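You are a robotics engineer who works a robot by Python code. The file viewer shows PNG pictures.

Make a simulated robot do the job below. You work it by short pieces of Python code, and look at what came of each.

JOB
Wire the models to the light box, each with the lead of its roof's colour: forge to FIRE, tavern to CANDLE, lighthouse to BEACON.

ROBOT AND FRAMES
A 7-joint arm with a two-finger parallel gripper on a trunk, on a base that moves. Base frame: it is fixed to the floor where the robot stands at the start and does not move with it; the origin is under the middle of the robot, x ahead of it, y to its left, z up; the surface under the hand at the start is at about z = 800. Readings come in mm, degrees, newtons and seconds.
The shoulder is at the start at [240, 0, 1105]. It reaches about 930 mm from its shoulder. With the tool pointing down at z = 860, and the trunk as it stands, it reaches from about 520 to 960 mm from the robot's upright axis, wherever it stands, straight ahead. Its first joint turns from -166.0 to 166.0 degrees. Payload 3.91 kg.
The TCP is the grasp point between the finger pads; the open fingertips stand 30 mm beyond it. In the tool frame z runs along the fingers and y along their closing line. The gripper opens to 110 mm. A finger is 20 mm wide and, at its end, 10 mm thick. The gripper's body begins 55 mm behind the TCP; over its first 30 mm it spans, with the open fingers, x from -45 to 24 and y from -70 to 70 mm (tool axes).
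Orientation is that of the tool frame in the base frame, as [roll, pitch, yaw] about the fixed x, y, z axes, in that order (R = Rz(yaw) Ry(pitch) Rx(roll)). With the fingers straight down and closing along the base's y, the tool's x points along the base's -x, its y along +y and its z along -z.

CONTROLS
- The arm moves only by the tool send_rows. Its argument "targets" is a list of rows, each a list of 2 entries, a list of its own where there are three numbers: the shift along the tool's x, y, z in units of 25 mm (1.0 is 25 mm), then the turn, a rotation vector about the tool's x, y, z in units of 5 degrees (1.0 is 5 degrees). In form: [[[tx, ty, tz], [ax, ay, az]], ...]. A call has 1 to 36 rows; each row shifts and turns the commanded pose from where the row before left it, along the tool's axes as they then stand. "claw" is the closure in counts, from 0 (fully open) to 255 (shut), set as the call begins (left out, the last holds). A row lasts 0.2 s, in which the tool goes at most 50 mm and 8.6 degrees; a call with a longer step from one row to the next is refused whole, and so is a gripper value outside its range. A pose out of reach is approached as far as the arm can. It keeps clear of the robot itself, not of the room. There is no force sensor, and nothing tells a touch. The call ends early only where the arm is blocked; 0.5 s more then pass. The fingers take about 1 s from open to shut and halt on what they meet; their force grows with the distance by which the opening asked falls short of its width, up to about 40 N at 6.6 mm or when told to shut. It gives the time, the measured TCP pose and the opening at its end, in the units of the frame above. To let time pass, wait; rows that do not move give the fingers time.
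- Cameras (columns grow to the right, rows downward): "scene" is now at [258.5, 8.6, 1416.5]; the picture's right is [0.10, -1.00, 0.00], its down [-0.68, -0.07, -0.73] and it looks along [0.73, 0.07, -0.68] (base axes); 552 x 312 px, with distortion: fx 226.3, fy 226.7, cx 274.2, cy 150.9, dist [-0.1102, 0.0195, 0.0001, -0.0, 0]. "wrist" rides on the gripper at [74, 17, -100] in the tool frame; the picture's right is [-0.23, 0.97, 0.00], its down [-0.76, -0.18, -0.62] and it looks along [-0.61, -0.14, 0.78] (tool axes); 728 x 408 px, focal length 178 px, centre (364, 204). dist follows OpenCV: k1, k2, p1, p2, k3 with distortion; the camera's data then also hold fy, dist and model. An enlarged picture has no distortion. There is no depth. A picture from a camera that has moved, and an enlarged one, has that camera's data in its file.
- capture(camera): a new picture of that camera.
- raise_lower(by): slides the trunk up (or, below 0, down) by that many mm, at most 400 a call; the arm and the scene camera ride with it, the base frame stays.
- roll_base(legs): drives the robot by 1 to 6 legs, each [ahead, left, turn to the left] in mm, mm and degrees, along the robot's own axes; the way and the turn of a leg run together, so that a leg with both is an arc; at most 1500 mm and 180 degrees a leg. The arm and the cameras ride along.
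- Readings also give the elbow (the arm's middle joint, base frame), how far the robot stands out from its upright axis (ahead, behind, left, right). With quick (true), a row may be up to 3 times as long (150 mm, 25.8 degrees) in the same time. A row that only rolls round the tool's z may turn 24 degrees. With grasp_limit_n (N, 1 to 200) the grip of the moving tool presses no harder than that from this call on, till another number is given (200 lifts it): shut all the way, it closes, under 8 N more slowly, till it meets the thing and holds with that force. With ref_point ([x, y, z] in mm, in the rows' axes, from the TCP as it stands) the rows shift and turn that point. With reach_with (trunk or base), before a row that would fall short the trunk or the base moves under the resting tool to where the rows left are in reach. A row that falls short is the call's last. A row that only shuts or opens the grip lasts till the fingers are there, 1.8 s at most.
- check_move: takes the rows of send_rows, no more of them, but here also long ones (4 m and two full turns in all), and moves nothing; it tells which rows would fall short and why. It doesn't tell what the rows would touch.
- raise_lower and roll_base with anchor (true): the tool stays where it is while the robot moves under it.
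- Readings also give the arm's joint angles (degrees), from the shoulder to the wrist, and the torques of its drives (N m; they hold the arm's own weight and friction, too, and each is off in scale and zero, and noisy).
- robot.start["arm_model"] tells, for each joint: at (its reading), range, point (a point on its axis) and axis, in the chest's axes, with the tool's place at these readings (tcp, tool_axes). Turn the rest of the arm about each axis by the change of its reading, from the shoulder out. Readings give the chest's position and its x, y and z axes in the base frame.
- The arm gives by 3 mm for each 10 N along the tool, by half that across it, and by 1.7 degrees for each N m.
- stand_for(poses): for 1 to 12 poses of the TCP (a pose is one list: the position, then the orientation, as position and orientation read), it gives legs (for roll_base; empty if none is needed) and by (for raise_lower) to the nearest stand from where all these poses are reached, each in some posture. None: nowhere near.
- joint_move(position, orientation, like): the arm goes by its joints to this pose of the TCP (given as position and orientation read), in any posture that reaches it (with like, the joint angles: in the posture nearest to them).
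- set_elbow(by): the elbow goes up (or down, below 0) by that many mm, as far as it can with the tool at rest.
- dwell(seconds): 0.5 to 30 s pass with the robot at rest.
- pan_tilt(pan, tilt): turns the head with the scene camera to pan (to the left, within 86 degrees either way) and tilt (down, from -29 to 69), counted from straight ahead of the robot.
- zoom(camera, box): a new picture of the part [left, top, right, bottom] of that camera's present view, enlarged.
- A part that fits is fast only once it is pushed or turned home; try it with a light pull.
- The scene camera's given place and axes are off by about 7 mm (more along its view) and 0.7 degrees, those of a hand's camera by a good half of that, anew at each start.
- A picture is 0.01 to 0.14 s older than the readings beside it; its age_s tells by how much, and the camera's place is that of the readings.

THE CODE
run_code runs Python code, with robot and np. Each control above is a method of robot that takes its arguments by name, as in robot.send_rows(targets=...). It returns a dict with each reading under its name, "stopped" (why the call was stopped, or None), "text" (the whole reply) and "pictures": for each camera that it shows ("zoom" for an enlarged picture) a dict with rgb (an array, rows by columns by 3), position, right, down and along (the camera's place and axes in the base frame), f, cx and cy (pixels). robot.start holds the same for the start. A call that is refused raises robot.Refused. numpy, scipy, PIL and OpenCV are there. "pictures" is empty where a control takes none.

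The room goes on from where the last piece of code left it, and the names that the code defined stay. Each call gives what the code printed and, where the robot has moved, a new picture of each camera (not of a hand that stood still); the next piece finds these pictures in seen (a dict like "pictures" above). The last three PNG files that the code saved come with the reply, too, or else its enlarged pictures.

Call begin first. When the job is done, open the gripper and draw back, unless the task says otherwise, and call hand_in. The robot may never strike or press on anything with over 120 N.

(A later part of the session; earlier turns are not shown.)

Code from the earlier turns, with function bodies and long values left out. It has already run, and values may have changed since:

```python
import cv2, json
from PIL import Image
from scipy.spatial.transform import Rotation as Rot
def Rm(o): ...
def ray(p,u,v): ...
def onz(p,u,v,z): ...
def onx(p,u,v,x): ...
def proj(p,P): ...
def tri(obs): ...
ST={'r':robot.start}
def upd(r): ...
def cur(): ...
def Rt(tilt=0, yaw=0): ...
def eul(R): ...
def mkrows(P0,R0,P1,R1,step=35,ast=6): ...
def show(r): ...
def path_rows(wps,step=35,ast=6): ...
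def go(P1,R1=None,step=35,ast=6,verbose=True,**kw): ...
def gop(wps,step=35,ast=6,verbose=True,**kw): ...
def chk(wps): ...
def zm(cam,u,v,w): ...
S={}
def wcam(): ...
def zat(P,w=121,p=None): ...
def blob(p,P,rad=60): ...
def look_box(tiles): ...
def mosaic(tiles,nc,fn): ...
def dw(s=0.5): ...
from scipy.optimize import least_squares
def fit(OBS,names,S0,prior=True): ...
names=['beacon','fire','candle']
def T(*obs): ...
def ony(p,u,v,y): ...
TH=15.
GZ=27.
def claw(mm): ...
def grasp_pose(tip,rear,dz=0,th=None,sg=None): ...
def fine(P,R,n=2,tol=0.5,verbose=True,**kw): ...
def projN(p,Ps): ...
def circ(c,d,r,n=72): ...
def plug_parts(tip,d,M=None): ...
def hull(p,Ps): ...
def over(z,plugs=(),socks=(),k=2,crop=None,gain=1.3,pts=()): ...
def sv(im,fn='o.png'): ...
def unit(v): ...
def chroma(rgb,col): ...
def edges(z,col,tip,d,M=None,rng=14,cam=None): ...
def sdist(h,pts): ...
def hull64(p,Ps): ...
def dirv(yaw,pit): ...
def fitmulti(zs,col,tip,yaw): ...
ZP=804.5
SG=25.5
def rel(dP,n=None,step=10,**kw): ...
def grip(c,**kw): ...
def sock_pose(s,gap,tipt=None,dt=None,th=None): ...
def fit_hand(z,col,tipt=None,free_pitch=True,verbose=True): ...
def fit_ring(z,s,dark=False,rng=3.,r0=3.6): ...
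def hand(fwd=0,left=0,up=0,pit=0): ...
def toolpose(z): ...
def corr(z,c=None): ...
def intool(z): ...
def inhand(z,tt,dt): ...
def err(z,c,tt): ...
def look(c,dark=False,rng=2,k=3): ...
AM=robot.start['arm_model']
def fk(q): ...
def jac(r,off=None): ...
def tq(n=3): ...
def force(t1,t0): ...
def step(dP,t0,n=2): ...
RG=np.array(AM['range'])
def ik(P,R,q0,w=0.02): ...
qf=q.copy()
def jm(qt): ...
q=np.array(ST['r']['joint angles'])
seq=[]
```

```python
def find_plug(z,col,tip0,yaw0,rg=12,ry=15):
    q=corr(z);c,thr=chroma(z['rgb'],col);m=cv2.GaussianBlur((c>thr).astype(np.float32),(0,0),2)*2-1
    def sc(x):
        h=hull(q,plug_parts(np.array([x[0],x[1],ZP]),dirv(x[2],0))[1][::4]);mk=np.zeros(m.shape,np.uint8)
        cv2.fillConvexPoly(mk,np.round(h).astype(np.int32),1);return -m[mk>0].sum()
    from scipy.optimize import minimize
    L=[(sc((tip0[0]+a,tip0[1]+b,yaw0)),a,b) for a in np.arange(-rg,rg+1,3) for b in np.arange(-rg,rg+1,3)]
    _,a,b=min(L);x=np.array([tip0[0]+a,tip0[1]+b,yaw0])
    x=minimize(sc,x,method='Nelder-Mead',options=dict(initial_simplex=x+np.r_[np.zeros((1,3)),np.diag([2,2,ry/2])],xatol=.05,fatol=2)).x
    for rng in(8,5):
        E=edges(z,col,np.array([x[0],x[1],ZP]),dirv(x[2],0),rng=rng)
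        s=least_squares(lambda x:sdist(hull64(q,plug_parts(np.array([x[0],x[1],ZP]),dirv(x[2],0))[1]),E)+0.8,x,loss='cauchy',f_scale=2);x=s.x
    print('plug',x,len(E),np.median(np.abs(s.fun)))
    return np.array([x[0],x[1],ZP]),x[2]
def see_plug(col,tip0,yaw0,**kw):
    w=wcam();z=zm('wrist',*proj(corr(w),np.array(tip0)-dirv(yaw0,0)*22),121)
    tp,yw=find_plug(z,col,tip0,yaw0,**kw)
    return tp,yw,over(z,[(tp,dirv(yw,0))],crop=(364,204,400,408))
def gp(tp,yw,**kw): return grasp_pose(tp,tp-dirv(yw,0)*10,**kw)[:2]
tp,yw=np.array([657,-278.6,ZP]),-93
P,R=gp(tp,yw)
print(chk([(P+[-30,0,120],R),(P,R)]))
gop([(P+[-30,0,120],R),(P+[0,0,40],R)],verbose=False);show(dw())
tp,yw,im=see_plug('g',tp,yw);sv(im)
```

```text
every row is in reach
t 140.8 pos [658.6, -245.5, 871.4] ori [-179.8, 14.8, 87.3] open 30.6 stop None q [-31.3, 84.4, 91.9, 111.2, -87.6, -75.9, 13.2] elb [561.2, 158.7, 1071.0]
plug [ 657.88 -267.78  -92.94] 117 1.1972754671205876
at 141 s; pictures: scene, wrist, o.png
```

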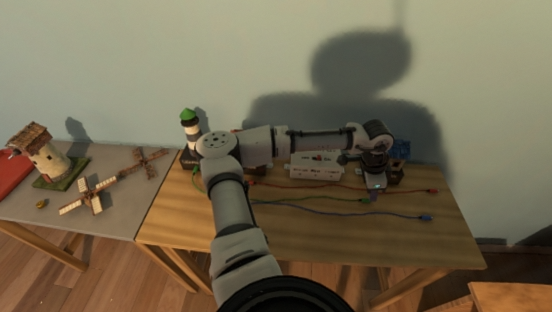

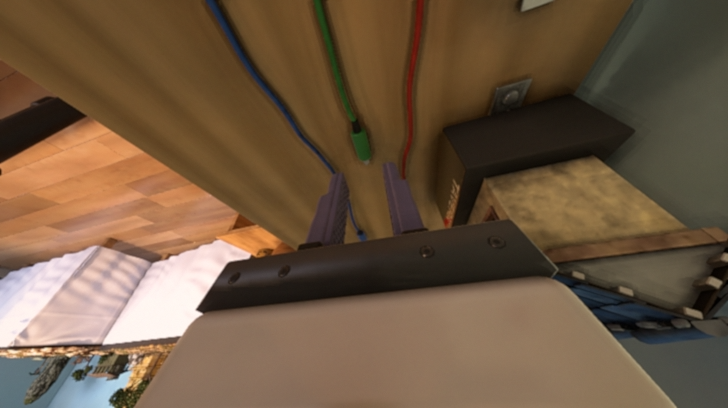

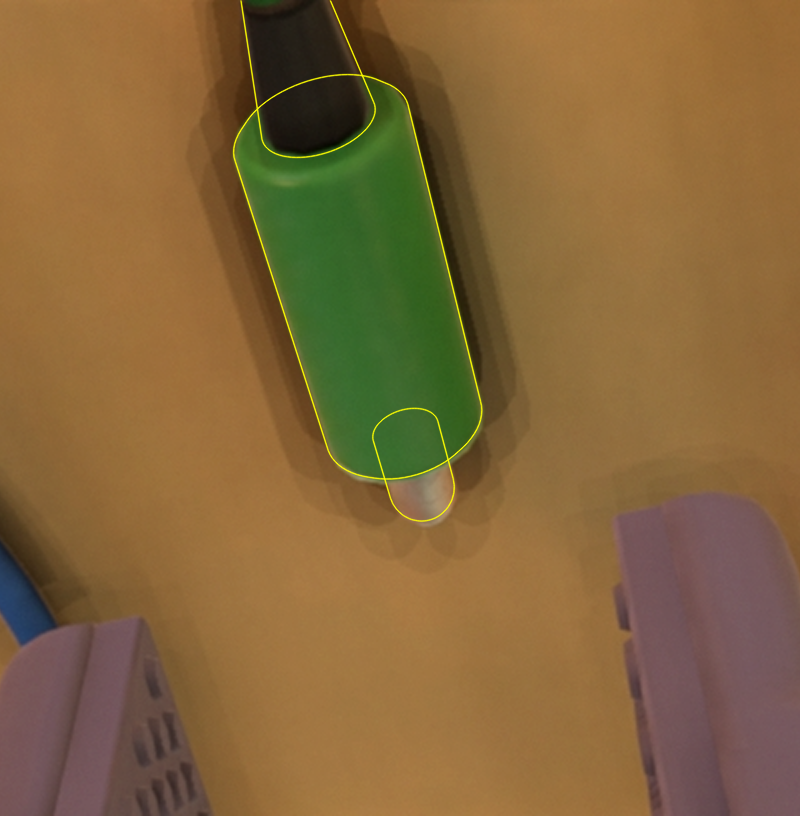

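```python
def pick(col,tp,yw,lift=20):
    P,R=gp(tp,yw);go(P+[0,0,9],R,step=12,verbose=False);dw()
    tp,yw,im0=see_plug(col,tp,yw,rg=3)
    P,R=gp(tp,yw);z=zm('wrist',364,195,121);Pc,Rc=toolpose(z);ta=tq(2)
    rows=mkrows(Pc,Rc,P+[0,0,0.2],R,step=4)
    upd(robot.send_rows(targets=rows));tb=tq(2);show(ST['r']);print('goal',P,'F',force(tb,ta))
    show(grip(255));za=zm('wrist',364,195,121)
    up=(ZP-toolpose(za)[0][2])+GZ*np.cos(np.radians(TH));print('up est',up)
    rel([0,0,lift]);dw();zb=zm('wrist',364,195,121);print('opening',ST['r']['opening'])
    t_,d_=hand(0,0.2,0)
    sv(np.hstack([over(q,[inhand(q,t_,d_)],[],crop=(384,170,200,340),k=3) for q in(za,zb)]))
    return za,zb
za,zb=pick('g',tp,yw)
```

```text
plug [ 657.08 -267.7   -92.82] 115 0.9970844163571868
t 145.2 pos [658.6, -236.8, 832.2] ori [-179.9, 14.8, 87.3] open 30.6 stop None q [-32.6, 81.0, 95.5, 110.8, -83.4, -73.8, 14.5] elb [555.6, 162.3, 1046.2]
goal [ 658.68 -235.25  830.58] F [-0.38 -0.41 -2.85]
t 146.9 pos [658.7, -236.6, 832.2] ori [180.0, 14.8, 87.3] open 11.4 stop None q [-32.6, 81.1, 95.5, 110.9, -83.4, -73.8, 14.5] elb [555.6, 162.3, 1046.2]
up est -1.4321430994385977
opening 11.4
at 148 s; pictures: scene, wrist, o.png
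```

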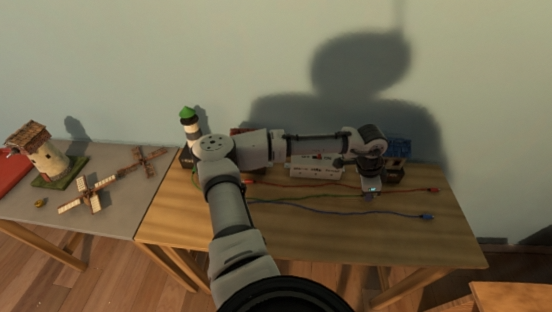

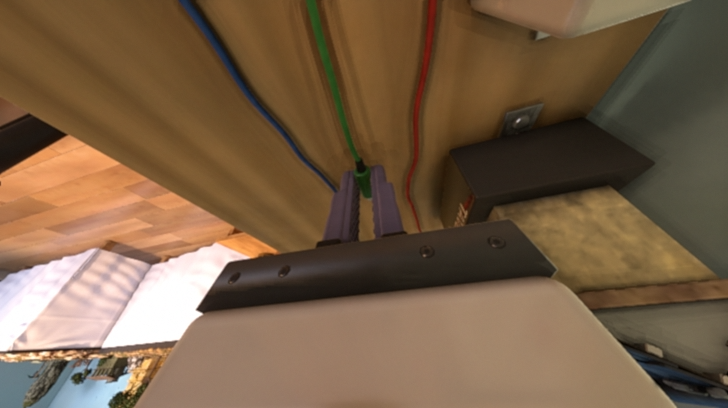

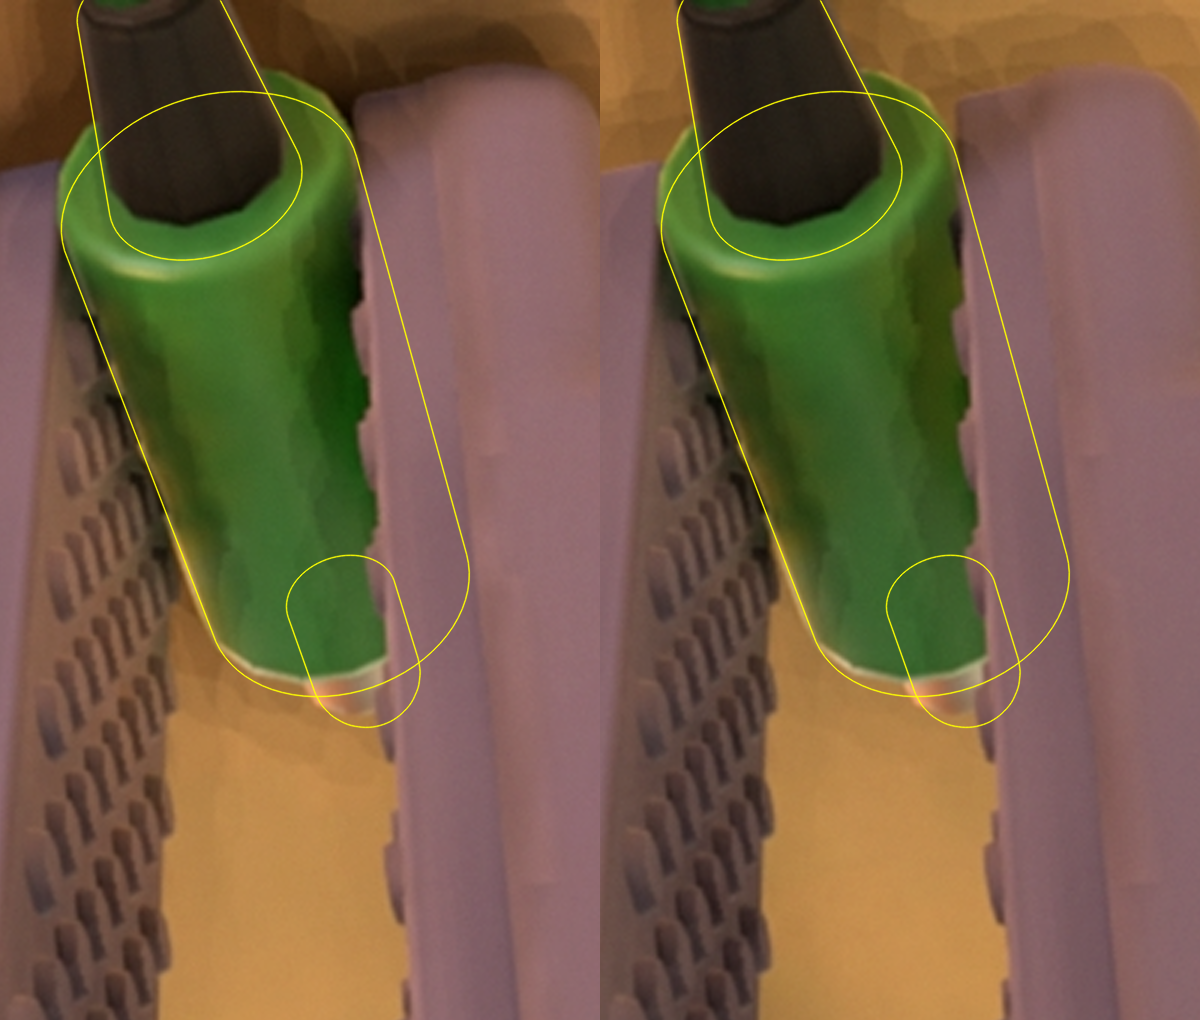

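```python
tt,dt=hand(-1.1,0.1,-0.4)
P1,R1=sock_pose(S['beacon']+[0,7,0],25,tt)
gop([((640,-215,880),Rt(15,-55)),((630,-140,885),Rt(15,0)),((640,-30,875),R1),(P1,R1)],step=20,verbose=False);show(dw())
z,c,e,im=look(S['beacon'],dark=True,rng=3);sv(im)
```

```text
t 154.4 pos [677.9, -26.2, 850.3] ori [179.8, 14.9, 179.9] open 11.4 stop None q [-59.3, 84.3, 96.9, 125.9, -67.3, -82.3, -68.3] elb [451.9, 290.8, 1067.6]
ring [733.58 -31.8  822.88] 35.3 err [24.27 -5.59 -1.11] err vs prior [24.27 -6.09 -1.26] tool [677.94 -26.4  850.48]
at 155 s; pictures: scene, wrist, o.png
```

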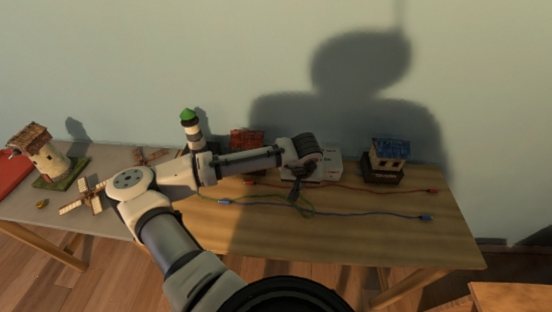

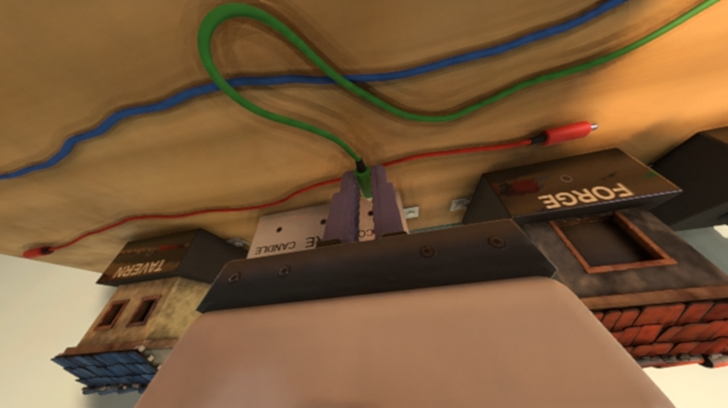

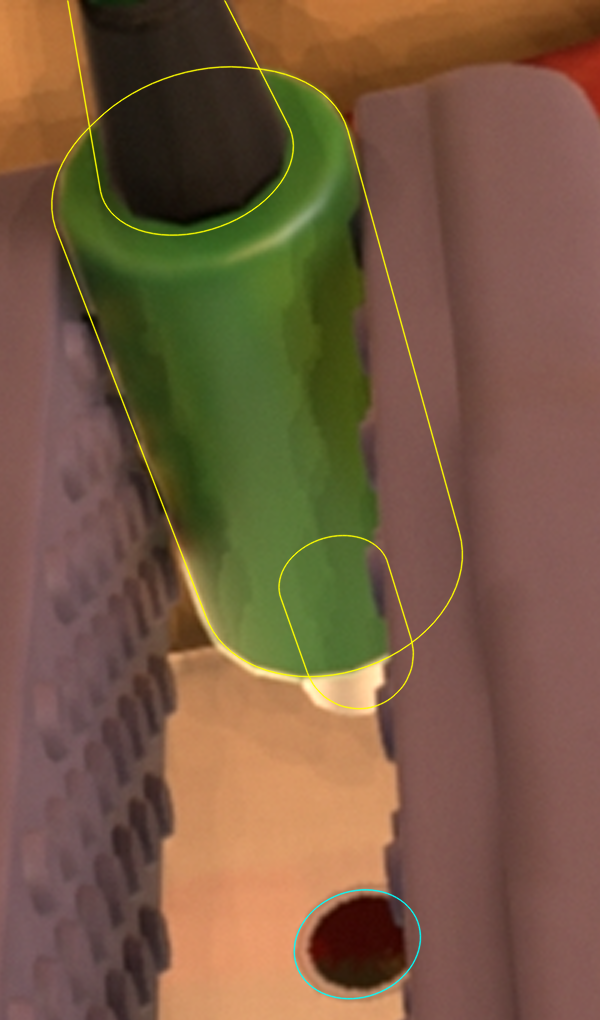

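```python
tt,dt=hand(-0.9,0.1,-0.4)
rel(e-[10,0,-0.8],step=7);dw()
z,c,e,im1=look(S['beacon'],dark=True,rng=1.5)
rel([e[0]-4,e[1]*0.7,(e[2]+0.4)*0.7],step=4);dw()
z,c,e,im2=look(S['beacon'],dark=True,rng=1.5);sv(np.hstack([im1,im2]))
```

```text
ring [733.58 -32.8  822.68] 15.8 err [10.39 -0.04 -1.25] err vs prior [10.39  0.46 -1.2 ] tool [691.61 -32.95 850.41]
ring [733.58 -32.3  822.88] 10.6 err [ 3.93  0.68 -0.65] err vs prior [ 3.93  0.68 -0.8 ] tool [698.08 -33.16 850.03]
at 157 s; pictures: scene, wrist, o.png
```

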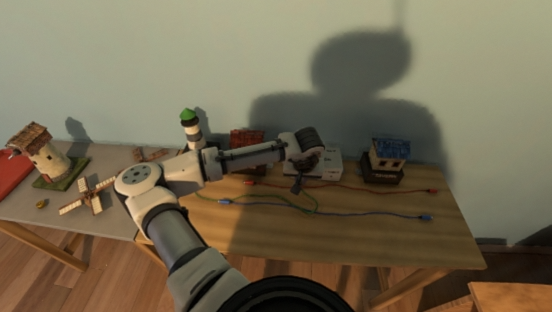

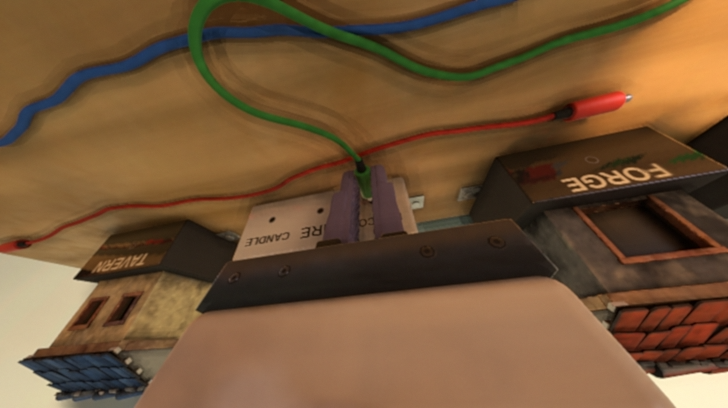

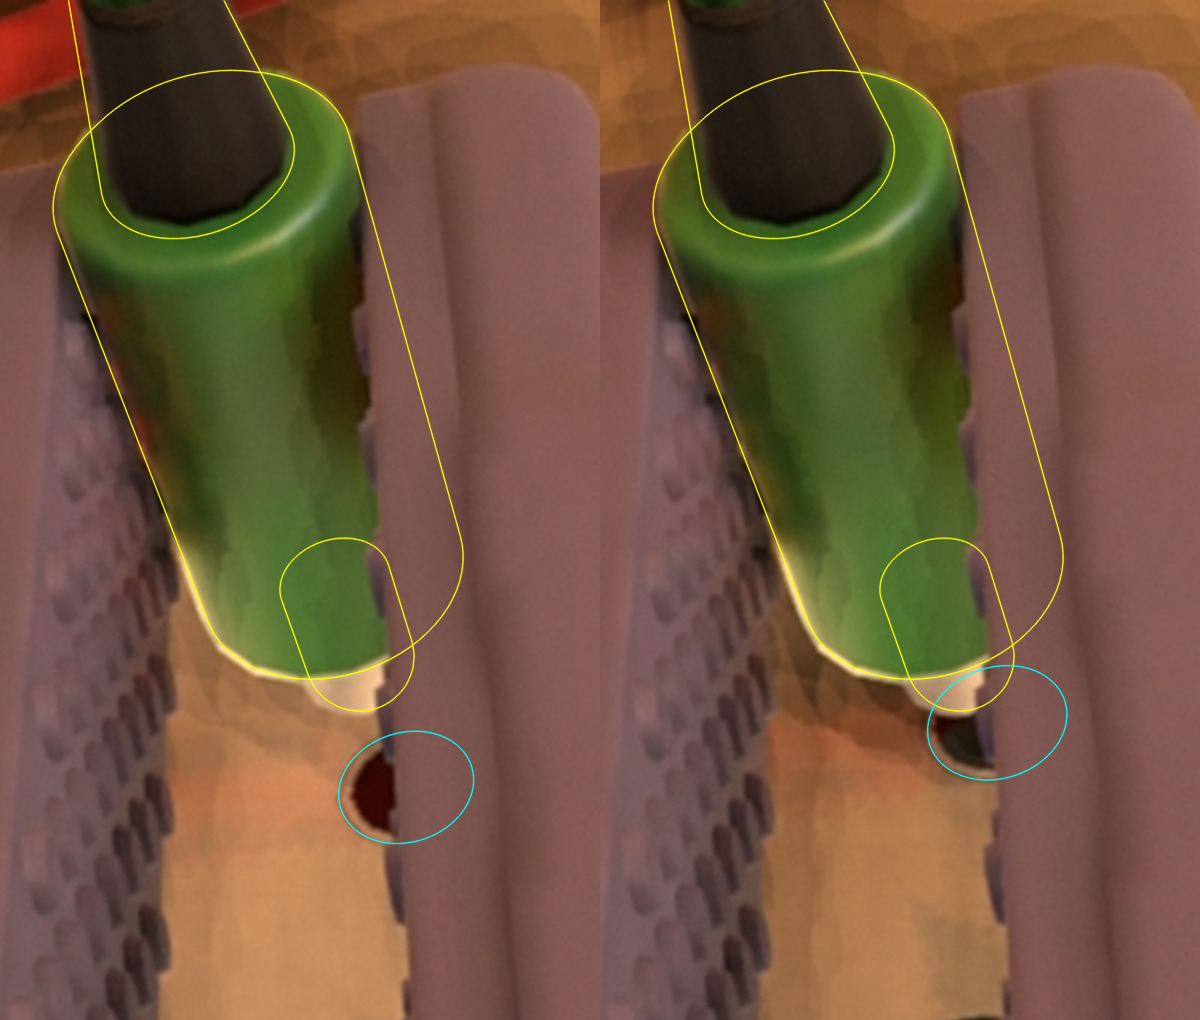

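```python
def depth(s):
    P,R=cur();return (P+R@tt)[0]-s[0]
def insert(s,first,fmax=22):
    rel([1.0,first[0],first[1]],n=2);t0=tq(3);print('start depth',round(depth(s),1))
    for i in range(20):
        F=step([2.0,0,0],t0);d=depth(s);print('   depth',round(d,1))
        if F[0]>12 and d<3.5:print('EARLY STOP');return t0,False
        if F[0]>fmax:return t0,True
    return t0,False
t0,ok=insert(S['beacon'],(0.5,-0.1))
z,c,e,im=look(S['beacon'],dark=True,rng=0);sv(im)
```

```text
start depth -2.0
pos [701.2, -31.2, 849.2] [179.8, 14.9, 179.9] open 11.4 F [-0.1  -0.12 -0.08]
   depth -0.8
pos [702.2, -32.5, 850.0] [179.8, 14.8, 179.9] open 11.4 F [ 2.14  0.   -0.42]
   depth 0.1
pos [703.6, -31.0, 850.0] [179.7, 14.6, 179.9] open 11.4 F [ 3.38 -0.16 -0.36]
   depth 1.4
pos [705.1, -31.8, 850.7] [179.6, 14.5, -180.0] open 11.4 F [ 5.38 -2.4   0.91]
   depth 2.9
pos [706.0, -32.2, 849.8] [179.7, 14.6, 179.9] open 11.4 F [ 6.81 -1.11 -0.86]
   depth 3.8
pos [709.3, -31.6, 850.5] [179.7, 14.8, -180.0] open 11.4 F [ 5.09 -1.26 -0.48]
   depth 7.2
pos [710.1, -31.2, 850.3] [179.8, 14.5, 180.0] open 11.4 F [ 7.39 -1.25 -1.14]
   depth 7.9
pos [710.3, -31.3, 850.4] [179.5, 14.2, -180.0] open 11.4 F [10.79 -3.38 -0.82]
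   depth 7.9
pos [710.5, -31.2, 850.6] [179.7, 13.8, 179.8] open 11.4 F [14.72 -3.73 -0.38]
   depth 7.9
pos [710.2, -32.1, 851.3] [179.7, 13.3, 179.9] open 11.4 F [19.44 -4.36  1.24]
   depth 7.4
pos [710.3, -32.1, 851.4] [179.8, 13.0, 179.9] open 11.4 F [22.63 -4.7   3.45]
   depth 7.4
ring [733.58 -32.   823.03] 2.7 err [-7.53 -0.8   0.01] err vs prior [-7.53 -1.1  -0.29] tool [710.45 -31.39 850.57]
at 177 s; pictures: scene, wrist, o.png
```

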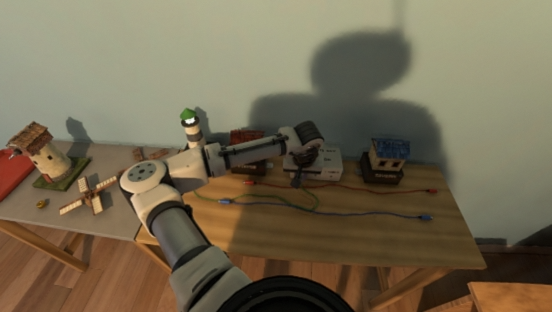

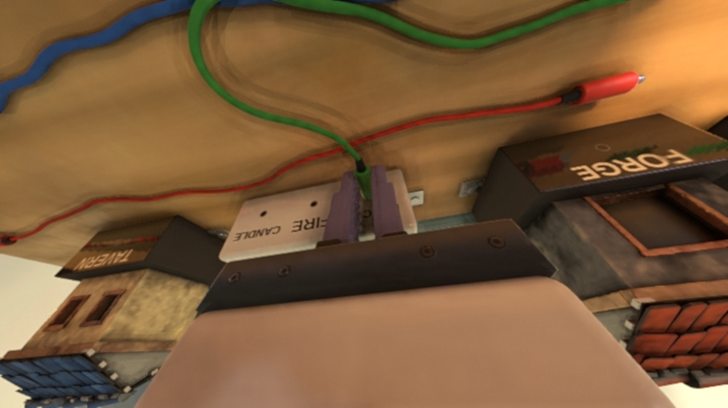

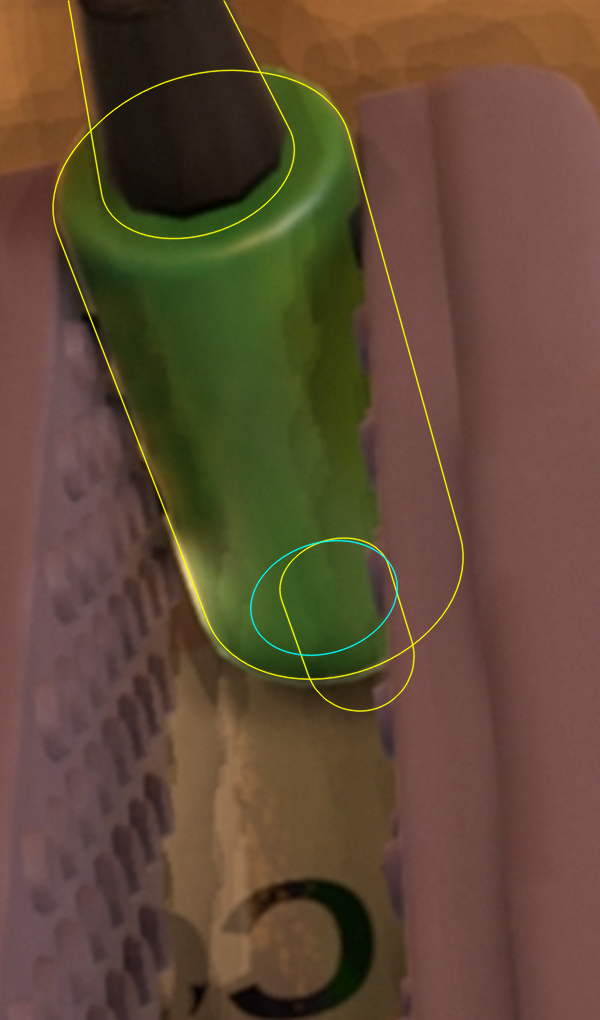

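```python
def finish(s,t0,openmm=26):
    F=step([-7,0,0],t0,n=4)
    for i in range(8):
        F=step([-1.5,0,0],t0)
        if F[0]<-2.5:break
    print('depth under pull',round(depth(s),1))
    F=step([8,0,0],t0,n=4)
    for i in range(3):
        if F[0]>14:break
        F=step([1.5,0,0],t0)
    print('depth pressed',round(depth(s),1))
    for i in range(5):
        F=step([-min(4,max(1,(F[0]-2)/2.4)),0,0],t0)
        if F[0]<4:break
    grip(claw(openmm));rel([-10,0,45],step=15)
finish(S['beacon'],t0)
go((620,60,960),Rt(5),verbose=False,claw=0);show(dw())
w=wcam();v2=zm('wrist',*proj(corr(w),(722,-32,823)),121)
sv(over(v2,[(S['beacon']+[8.8,0,0],np.array([1.,0,0]))],[],crop=(364,204,500,408)))
```

```text
pos [709.7, -32.1, 850.9] [179.8, 14.2, 179.9] open 11.4 F [11.06 -3.34 -3.2 ]
pos [709.7, -32.1, 850.9] [179.8, 14.3, 179.9] open 11.4 F [ 9.19 -2.88 -1.58]
pos [709.6, -32.1, 850.8] [179.8, 14.5, 180.0] open 11.4 F [ 7.92 -2.9  -2.68]
pos [710.3, -31.4, 850.7] [179.8, 14.8, 179.9] open 11.4 F [ 3.49 -2.49 -1.47]
pos [710.1, -31.4, 850.5] [179.8, 15.2, -179.9] open 11.4 F [-0.66 -1.65 -4.04]
pos [707.8, -32.1, 849.7] [180.0, 15.6, -179.9] open 11.4 F [-4.09  0.87 -5.29]
depth under pull 6.1
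pos [710.0, -31.0, 849.8] [179.7, 14.2, 179.9] open 11.4 F [10.23 -1.9  -2.  ]
pos [710.2, -31.1, 850.0] [179.7, 13.8, 180.0] open 11.4 F [14.02 -4.44 -0.98]
depth pressed 7.6
pos [709.8, -31.0, 849.6] [179.9, 14.6, 179.9] open 11.4 F [ 6.64 -1.38 -4.27]
pos [709.7, -31.0, 849.5] [179.9, 14.8, -179.9] open 11.4 F [ 3.34 -0.99 -2.84]
t 198.5 pos [621.5, 59.1, 961.2] ori [-180.0, 4.8, 179.9] open 109.9 stop None q [-73.5, 89.5, 82.2, 129.3, -90.4, -93.6, -55.6] elb [375.6, 335.1, 1122.5]
at 199 s; pictures: scene, wrist, o.png
```

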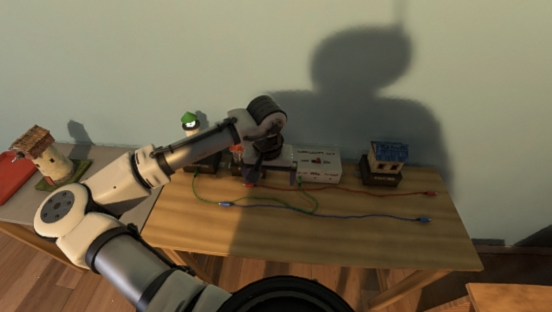

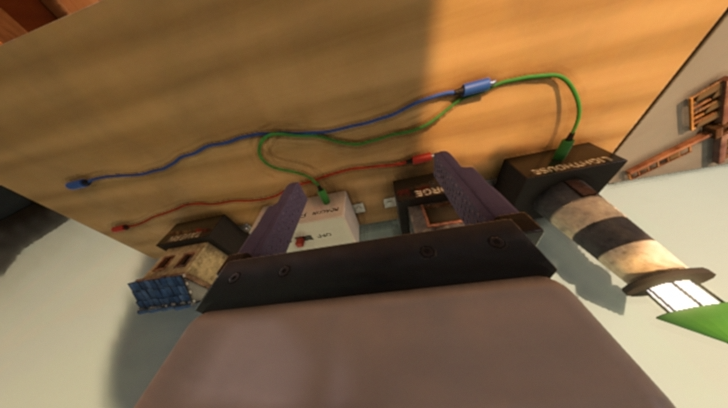

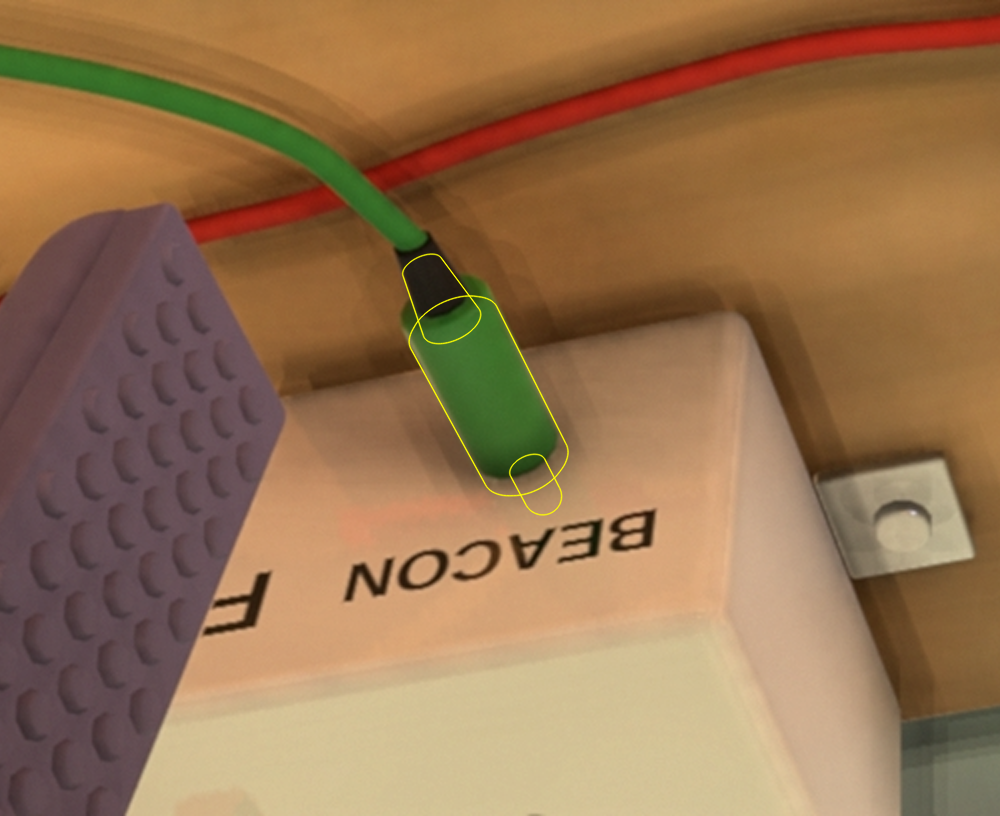

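```python
go((640,20,930),Rt(15,-60),verbose=False,claw=claw(20));go((668,0,880),Rt(15,-90),verbose=False);show(dw())
w=wcam();v3=zm('wrist',*proj(corr(w),(722,-32,823)),121)
sv(over(v3,[(S['beacon']+[8.8,0,0],np.array([1.,0,0]))],[S['fire'],S['candle']],crop=(364,204,600,408)))
Image.fromarray(cv2.resize(v3['rgb'][80:330,200:560],None,fx=3,fy=3,interpolation=cv2.INTER_CUBIC)).save('p.png')
```

```text
t 203.1 pos [667.1, 1.3, 881.4] ori [-179.9, 14.9, 90.0] open 20.2 stop None q [-66.4, 78.2, 89.2, 117.6, -89.3, -84.7, 39.4] elb [412.4, 311.1, 1046.7]
at 203 s; pictures: scene, wrist, o.png, p.png
```

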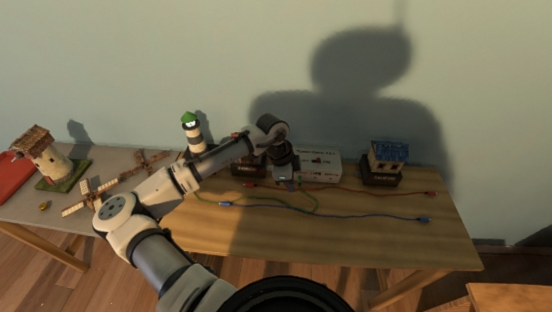

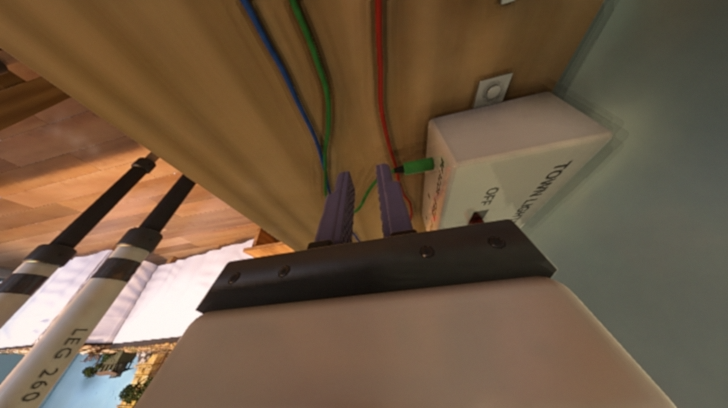

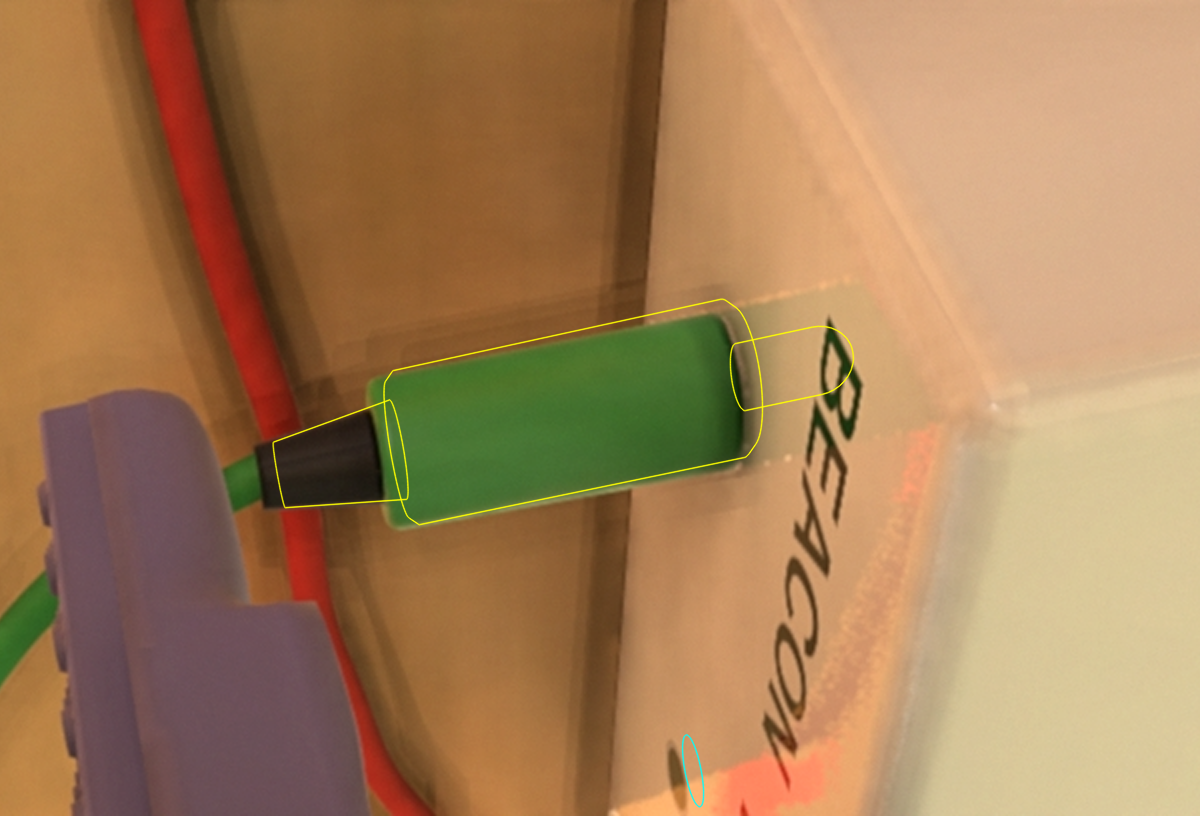

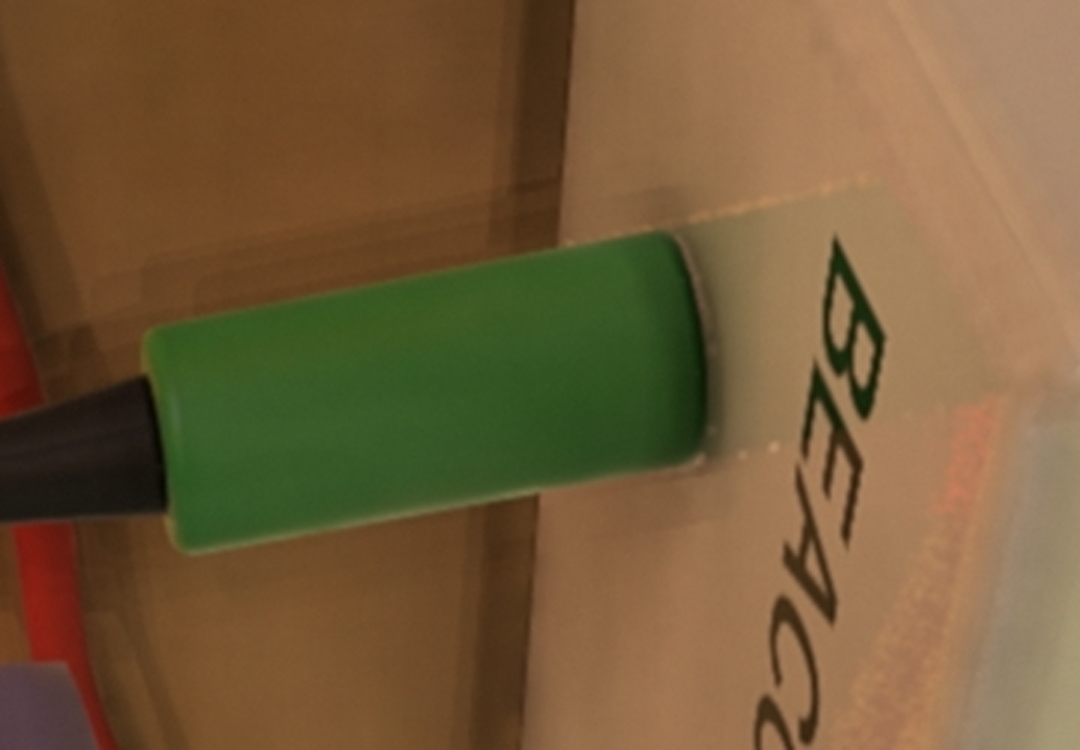

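```python
for n in names:S[n][0]-=0.6
t=intool(w)
def onxt(p,u,v,x):return onx(p,u,v,x)
print('plate corners',onx(t,197,311,24),onx(t,557,271,24),onx(t,222,263,24),onx(t,511,220,24))
gop([((640,-20,940),Rt(15,-70)),((630,-400,940),Rt(15,-70)),((660,-440,900),Rt(15,-70))],verbose=False,claw=claw(30));show(dw())
def rect(p,x0=500,x1=800,y0=-600,y1=420,z=802,s=1.4):
    q=corr(p) if p['rgb'].shape[1]==728 else p
    xs=np.arange(x1,x0,-1/s);ys=np.arange(y1,y0,-1/s);X,Y=np.meshgrid(xs,ys,indexing='ij')
    Pw=np.c_[X.ravel(),Y.ravel(),np.full(X.size,z)];uv=projN(q,Pw);uv[(Pw-q['position'])@q['along']<5]=-9
    im=cv2.remap(p['rgb'],uv[:,0].reshape(X.shape).astype(np.float32),uv[:,1].reshape(X.shape).astype(np.float32),cv2.INTER_CUBIC)
    for y in range(int(np.ceil(y0/50))*50,y1,50):
        u=int((y1-y)*s);cv2.line(im,(u,0),(u,8),(255,255,255));cv2.putText(im,str(y),(u-15,22),0,.4,(255,255,255))
    for x in range(int(np.ceil(x0/50))*50,x1,50):
        v=int((x1-x)*s);cv2.line(im,(0,v),(8,v),(255,255,255));cv2.putText(im,str(x),(10,v+4),0,.4,(255,255,255))
    return im
w=wcam();sv(rect(w,y0=-600,y1=-150,s=2),'r.png')
tp,yw,im=see_plug('r',(705,-500,ZP),-90,rg=21);sv(im)
```

```text
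plate corners [ 24.   -51.19 -73.58] [ 24.    52.83 -73.93] [ 24.   -55.26 -55.05] [ 24.    53.19 -56.29]
t 207.4 pos [662.2, -440.7, 895.1] ori [179.6, 14.8, 109.6] open 30.4 stop None q [-0.4, 84.1, 87.0, 89.0, -79.1, -78.9, -18.4] elb [599.3, -31.6, 1079.1]
plug [ 711.14 -492.22  -89.28] 24 0.6950458211333721
at 207 s; pictures: scene, wrist, r.png, o.png
```

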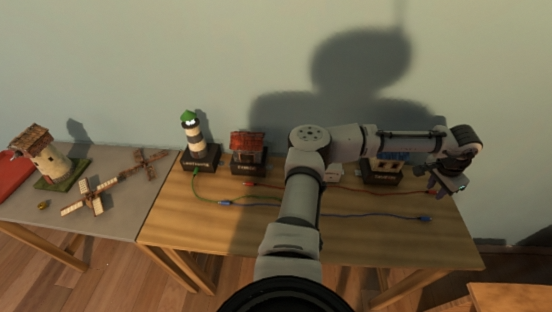

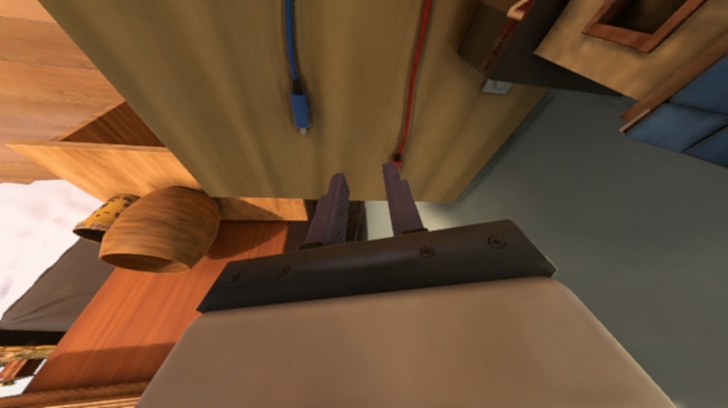

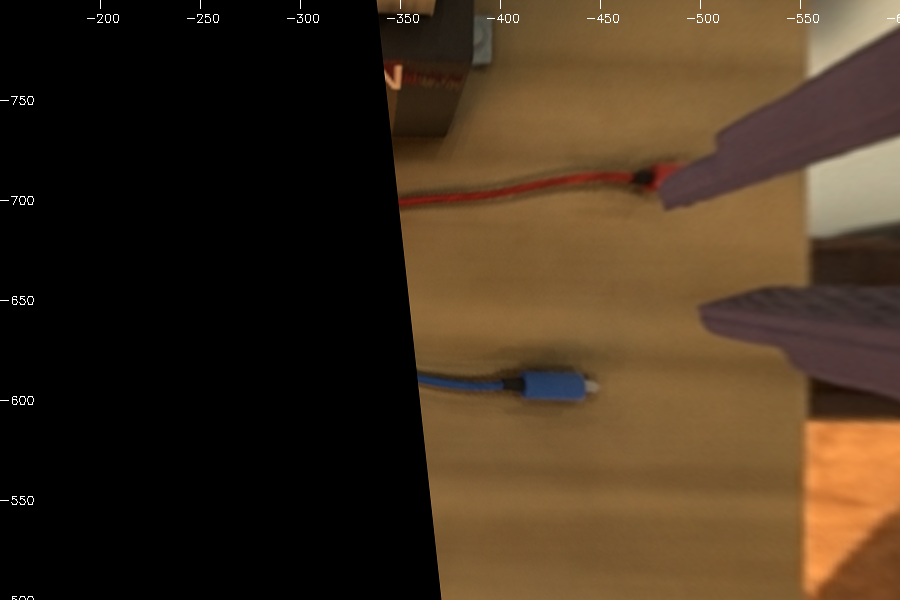

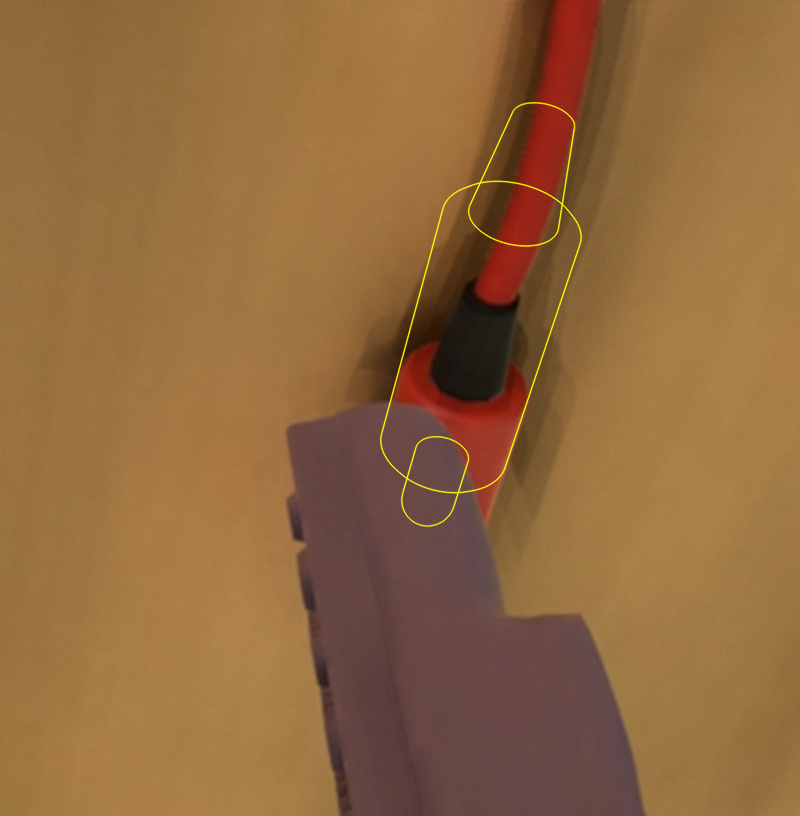

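```python
tp,yw=np.array([711,-514,ZP]),-89
YOFF=11
def gp(tp,yw,**kw):
    C=tp-dirv(yw,0)*SG;return grasp_pose(C+dirv(yw+YOFF,0)*SG,C,**kw)[:2]
P,R=gp(tp,yw);print(P,chk([(P+[-20,0,50],R),(P,R),(P+[-30,-100,20],R)]))
gop([(P+[-20,-5,55],R),(P+[0,0,35],R)],verbose=False,step=20);show(dw())
tp,yw,im=see_plug('r',tp,yw,rg=6);sv(im)
sc=robot.capture(camera='scene')['pictures']['scene'];s3=zm('scene',*proj(sc,(710,-420,880)),120);sv(s3['rgb'],'s.png')
```

```text
[ 709.1  -481.67  830.58] every row is in reach
t 209.2 pos [708.6, -481.6, 867.7] ori [-180.0, 15.0, 102.4] open 30.4 stop None q [7.9, 81.4, 85.6, 70.5, -80.3, -76.1, -0.4] elb [588.6, -85.5, 1065.7]
plug [ 712.77 -510.51  -88.92] 112 0.6359984997582476
at 209 s; pictures: scene, wrist, o.png, s.png
```

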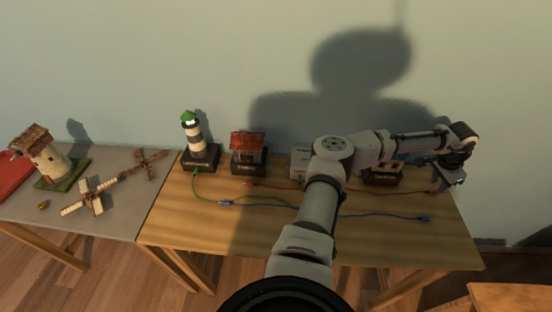

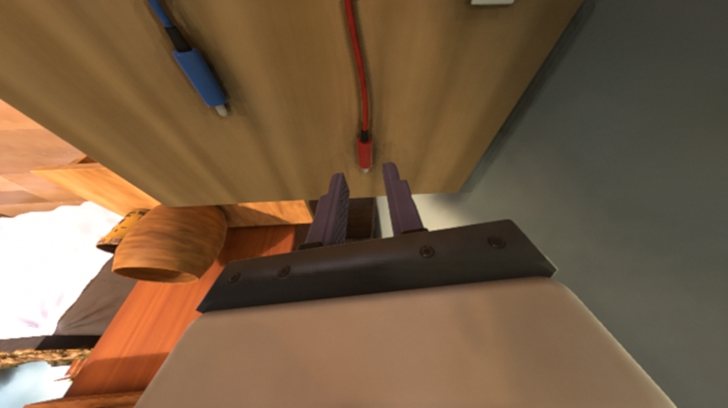

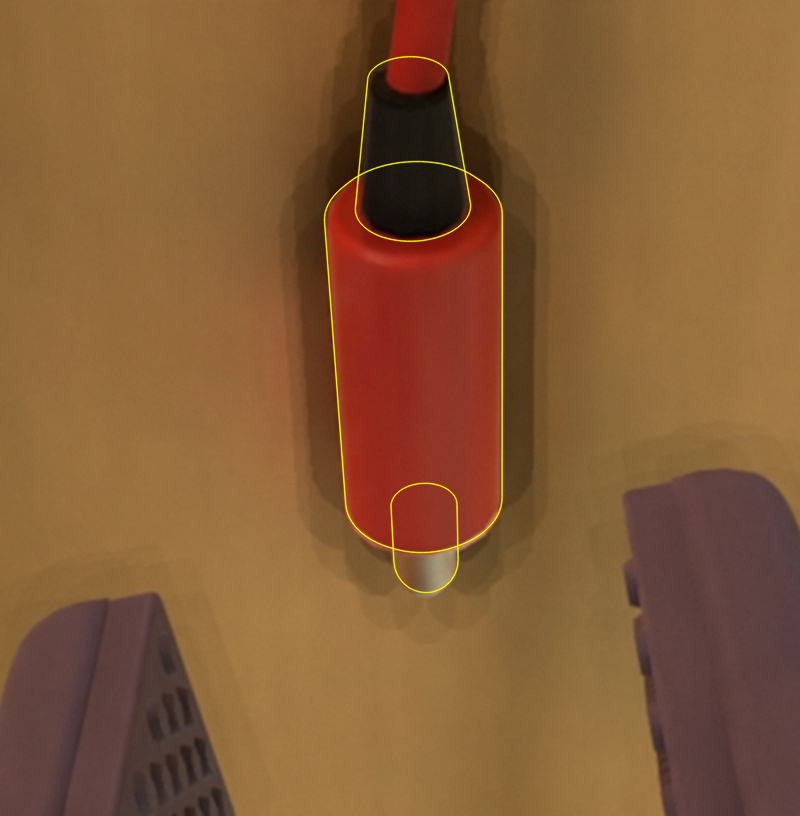

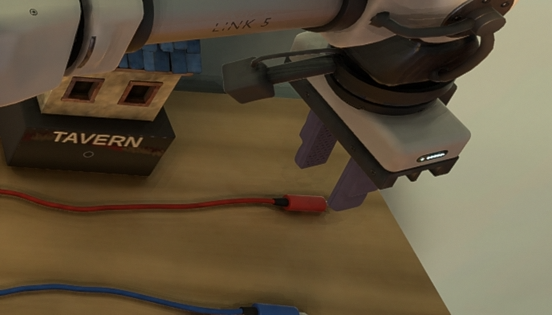

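```python
za,zb=pick('r',tp,yw,lift=15)
```

```text
plug [ 713.41 -511.34  -88.68] 116 0.8544750333697084
t 213.8 pos [710.8, -477.9, 831.4] ori [179.9, 15.0, 102.4] open 30.4 stop None q [8.0, 78.2, 86.6, 69.1, -78.0, -73.8, 0.8] elb [585.6, -83.6, 1043.8]
goal [ 711.33 -479.02  830.58] F [-0.1  -0.57 -3.73]
t 215.4 pos [712.1, -478.4, 831.2] ori [179.8, 15.0, 102.4] open 11.3 stop None q [7.9, 78.3, 86.6, 69.2, -78.0, -73.8, 0.8] elb [586.2, -82.5, 1043.4]
up est -1.2009000802882142
opening 11.3
at 217 s; pictures: scene, wrist, o.png
```

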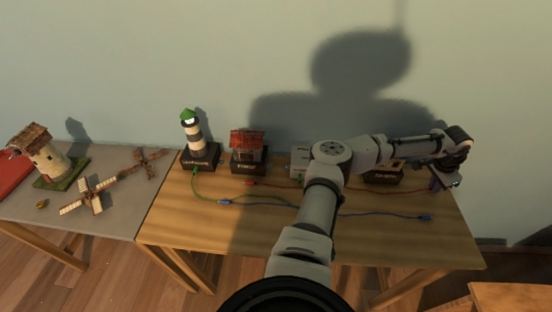

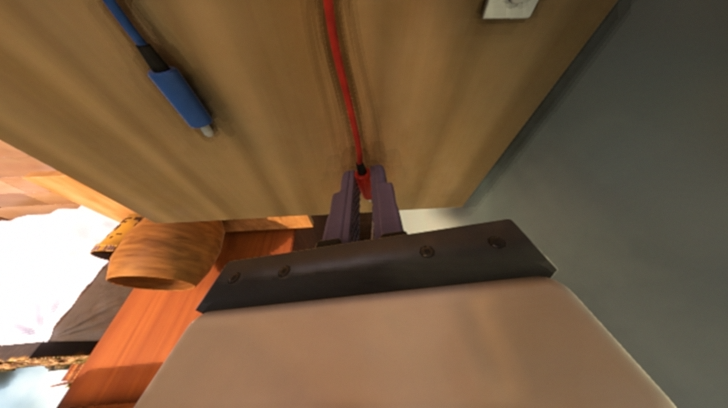

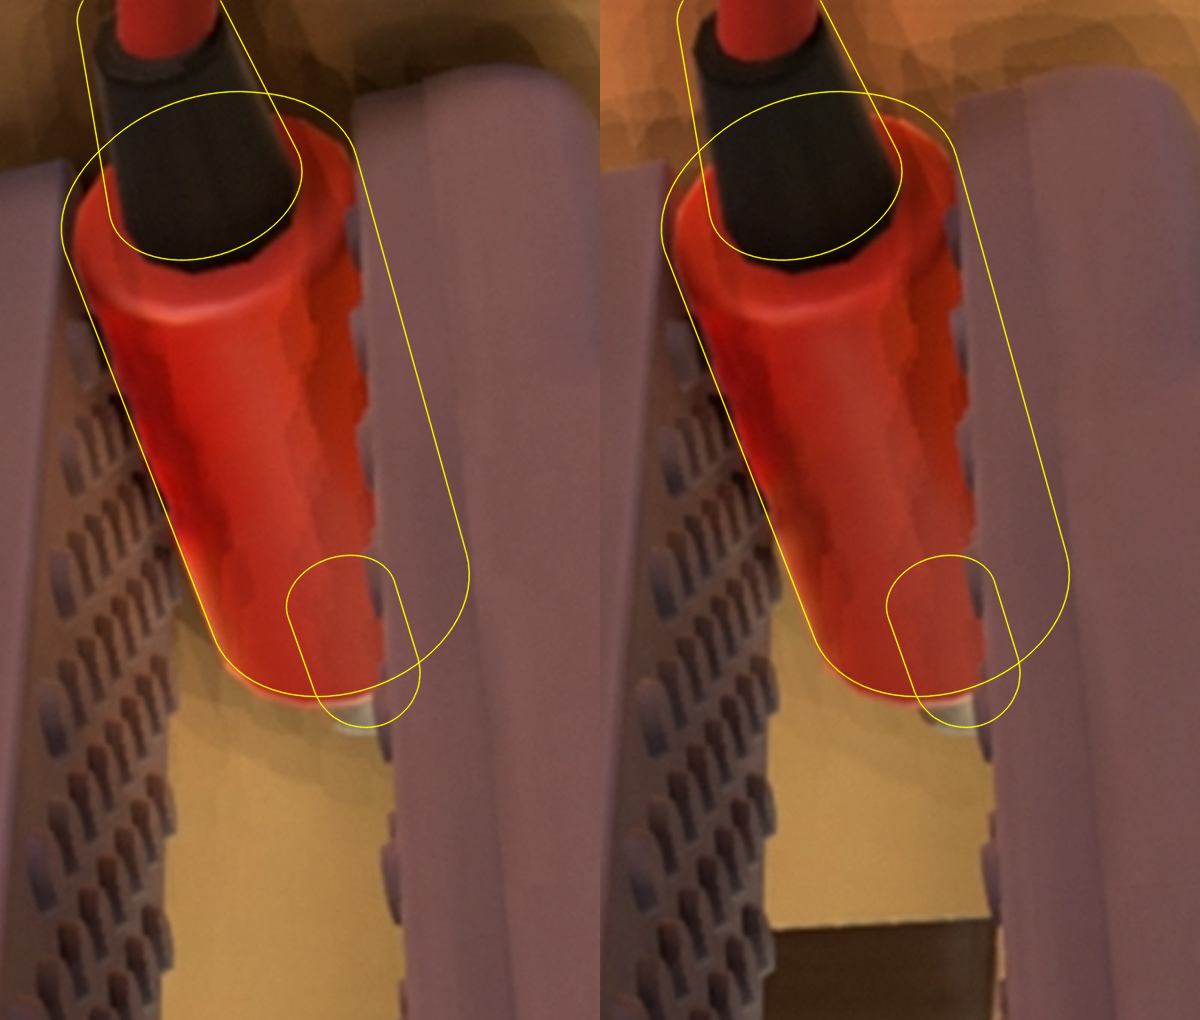

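```python
tt,dt=hand(1.2,0.1,-0.4,0.3)
print(chk([((690,-572,850),Rt(15,-85))]))
go((690,-572,850),Rt(15,-85),step=12)
sc=robot.capture(camera='scene')['pictures']['scene'];s3=zm('scene',*proj(sc,(700,60,810)),120);sv(s3['rgb'],'s.png')
```

```text
every row is in reach
t 218.9 pos [690.7, -572.9, 850.3] ori [-180.0, 15.2, 95.2] open 11.3 stop None q [25.6, 81.2, 82.6, 48.1, -81.6, -74.8, 12.1] elb [546.4, -183.7, 1058.2]
at 219 s; pictures: scene, wrist, s.png
```

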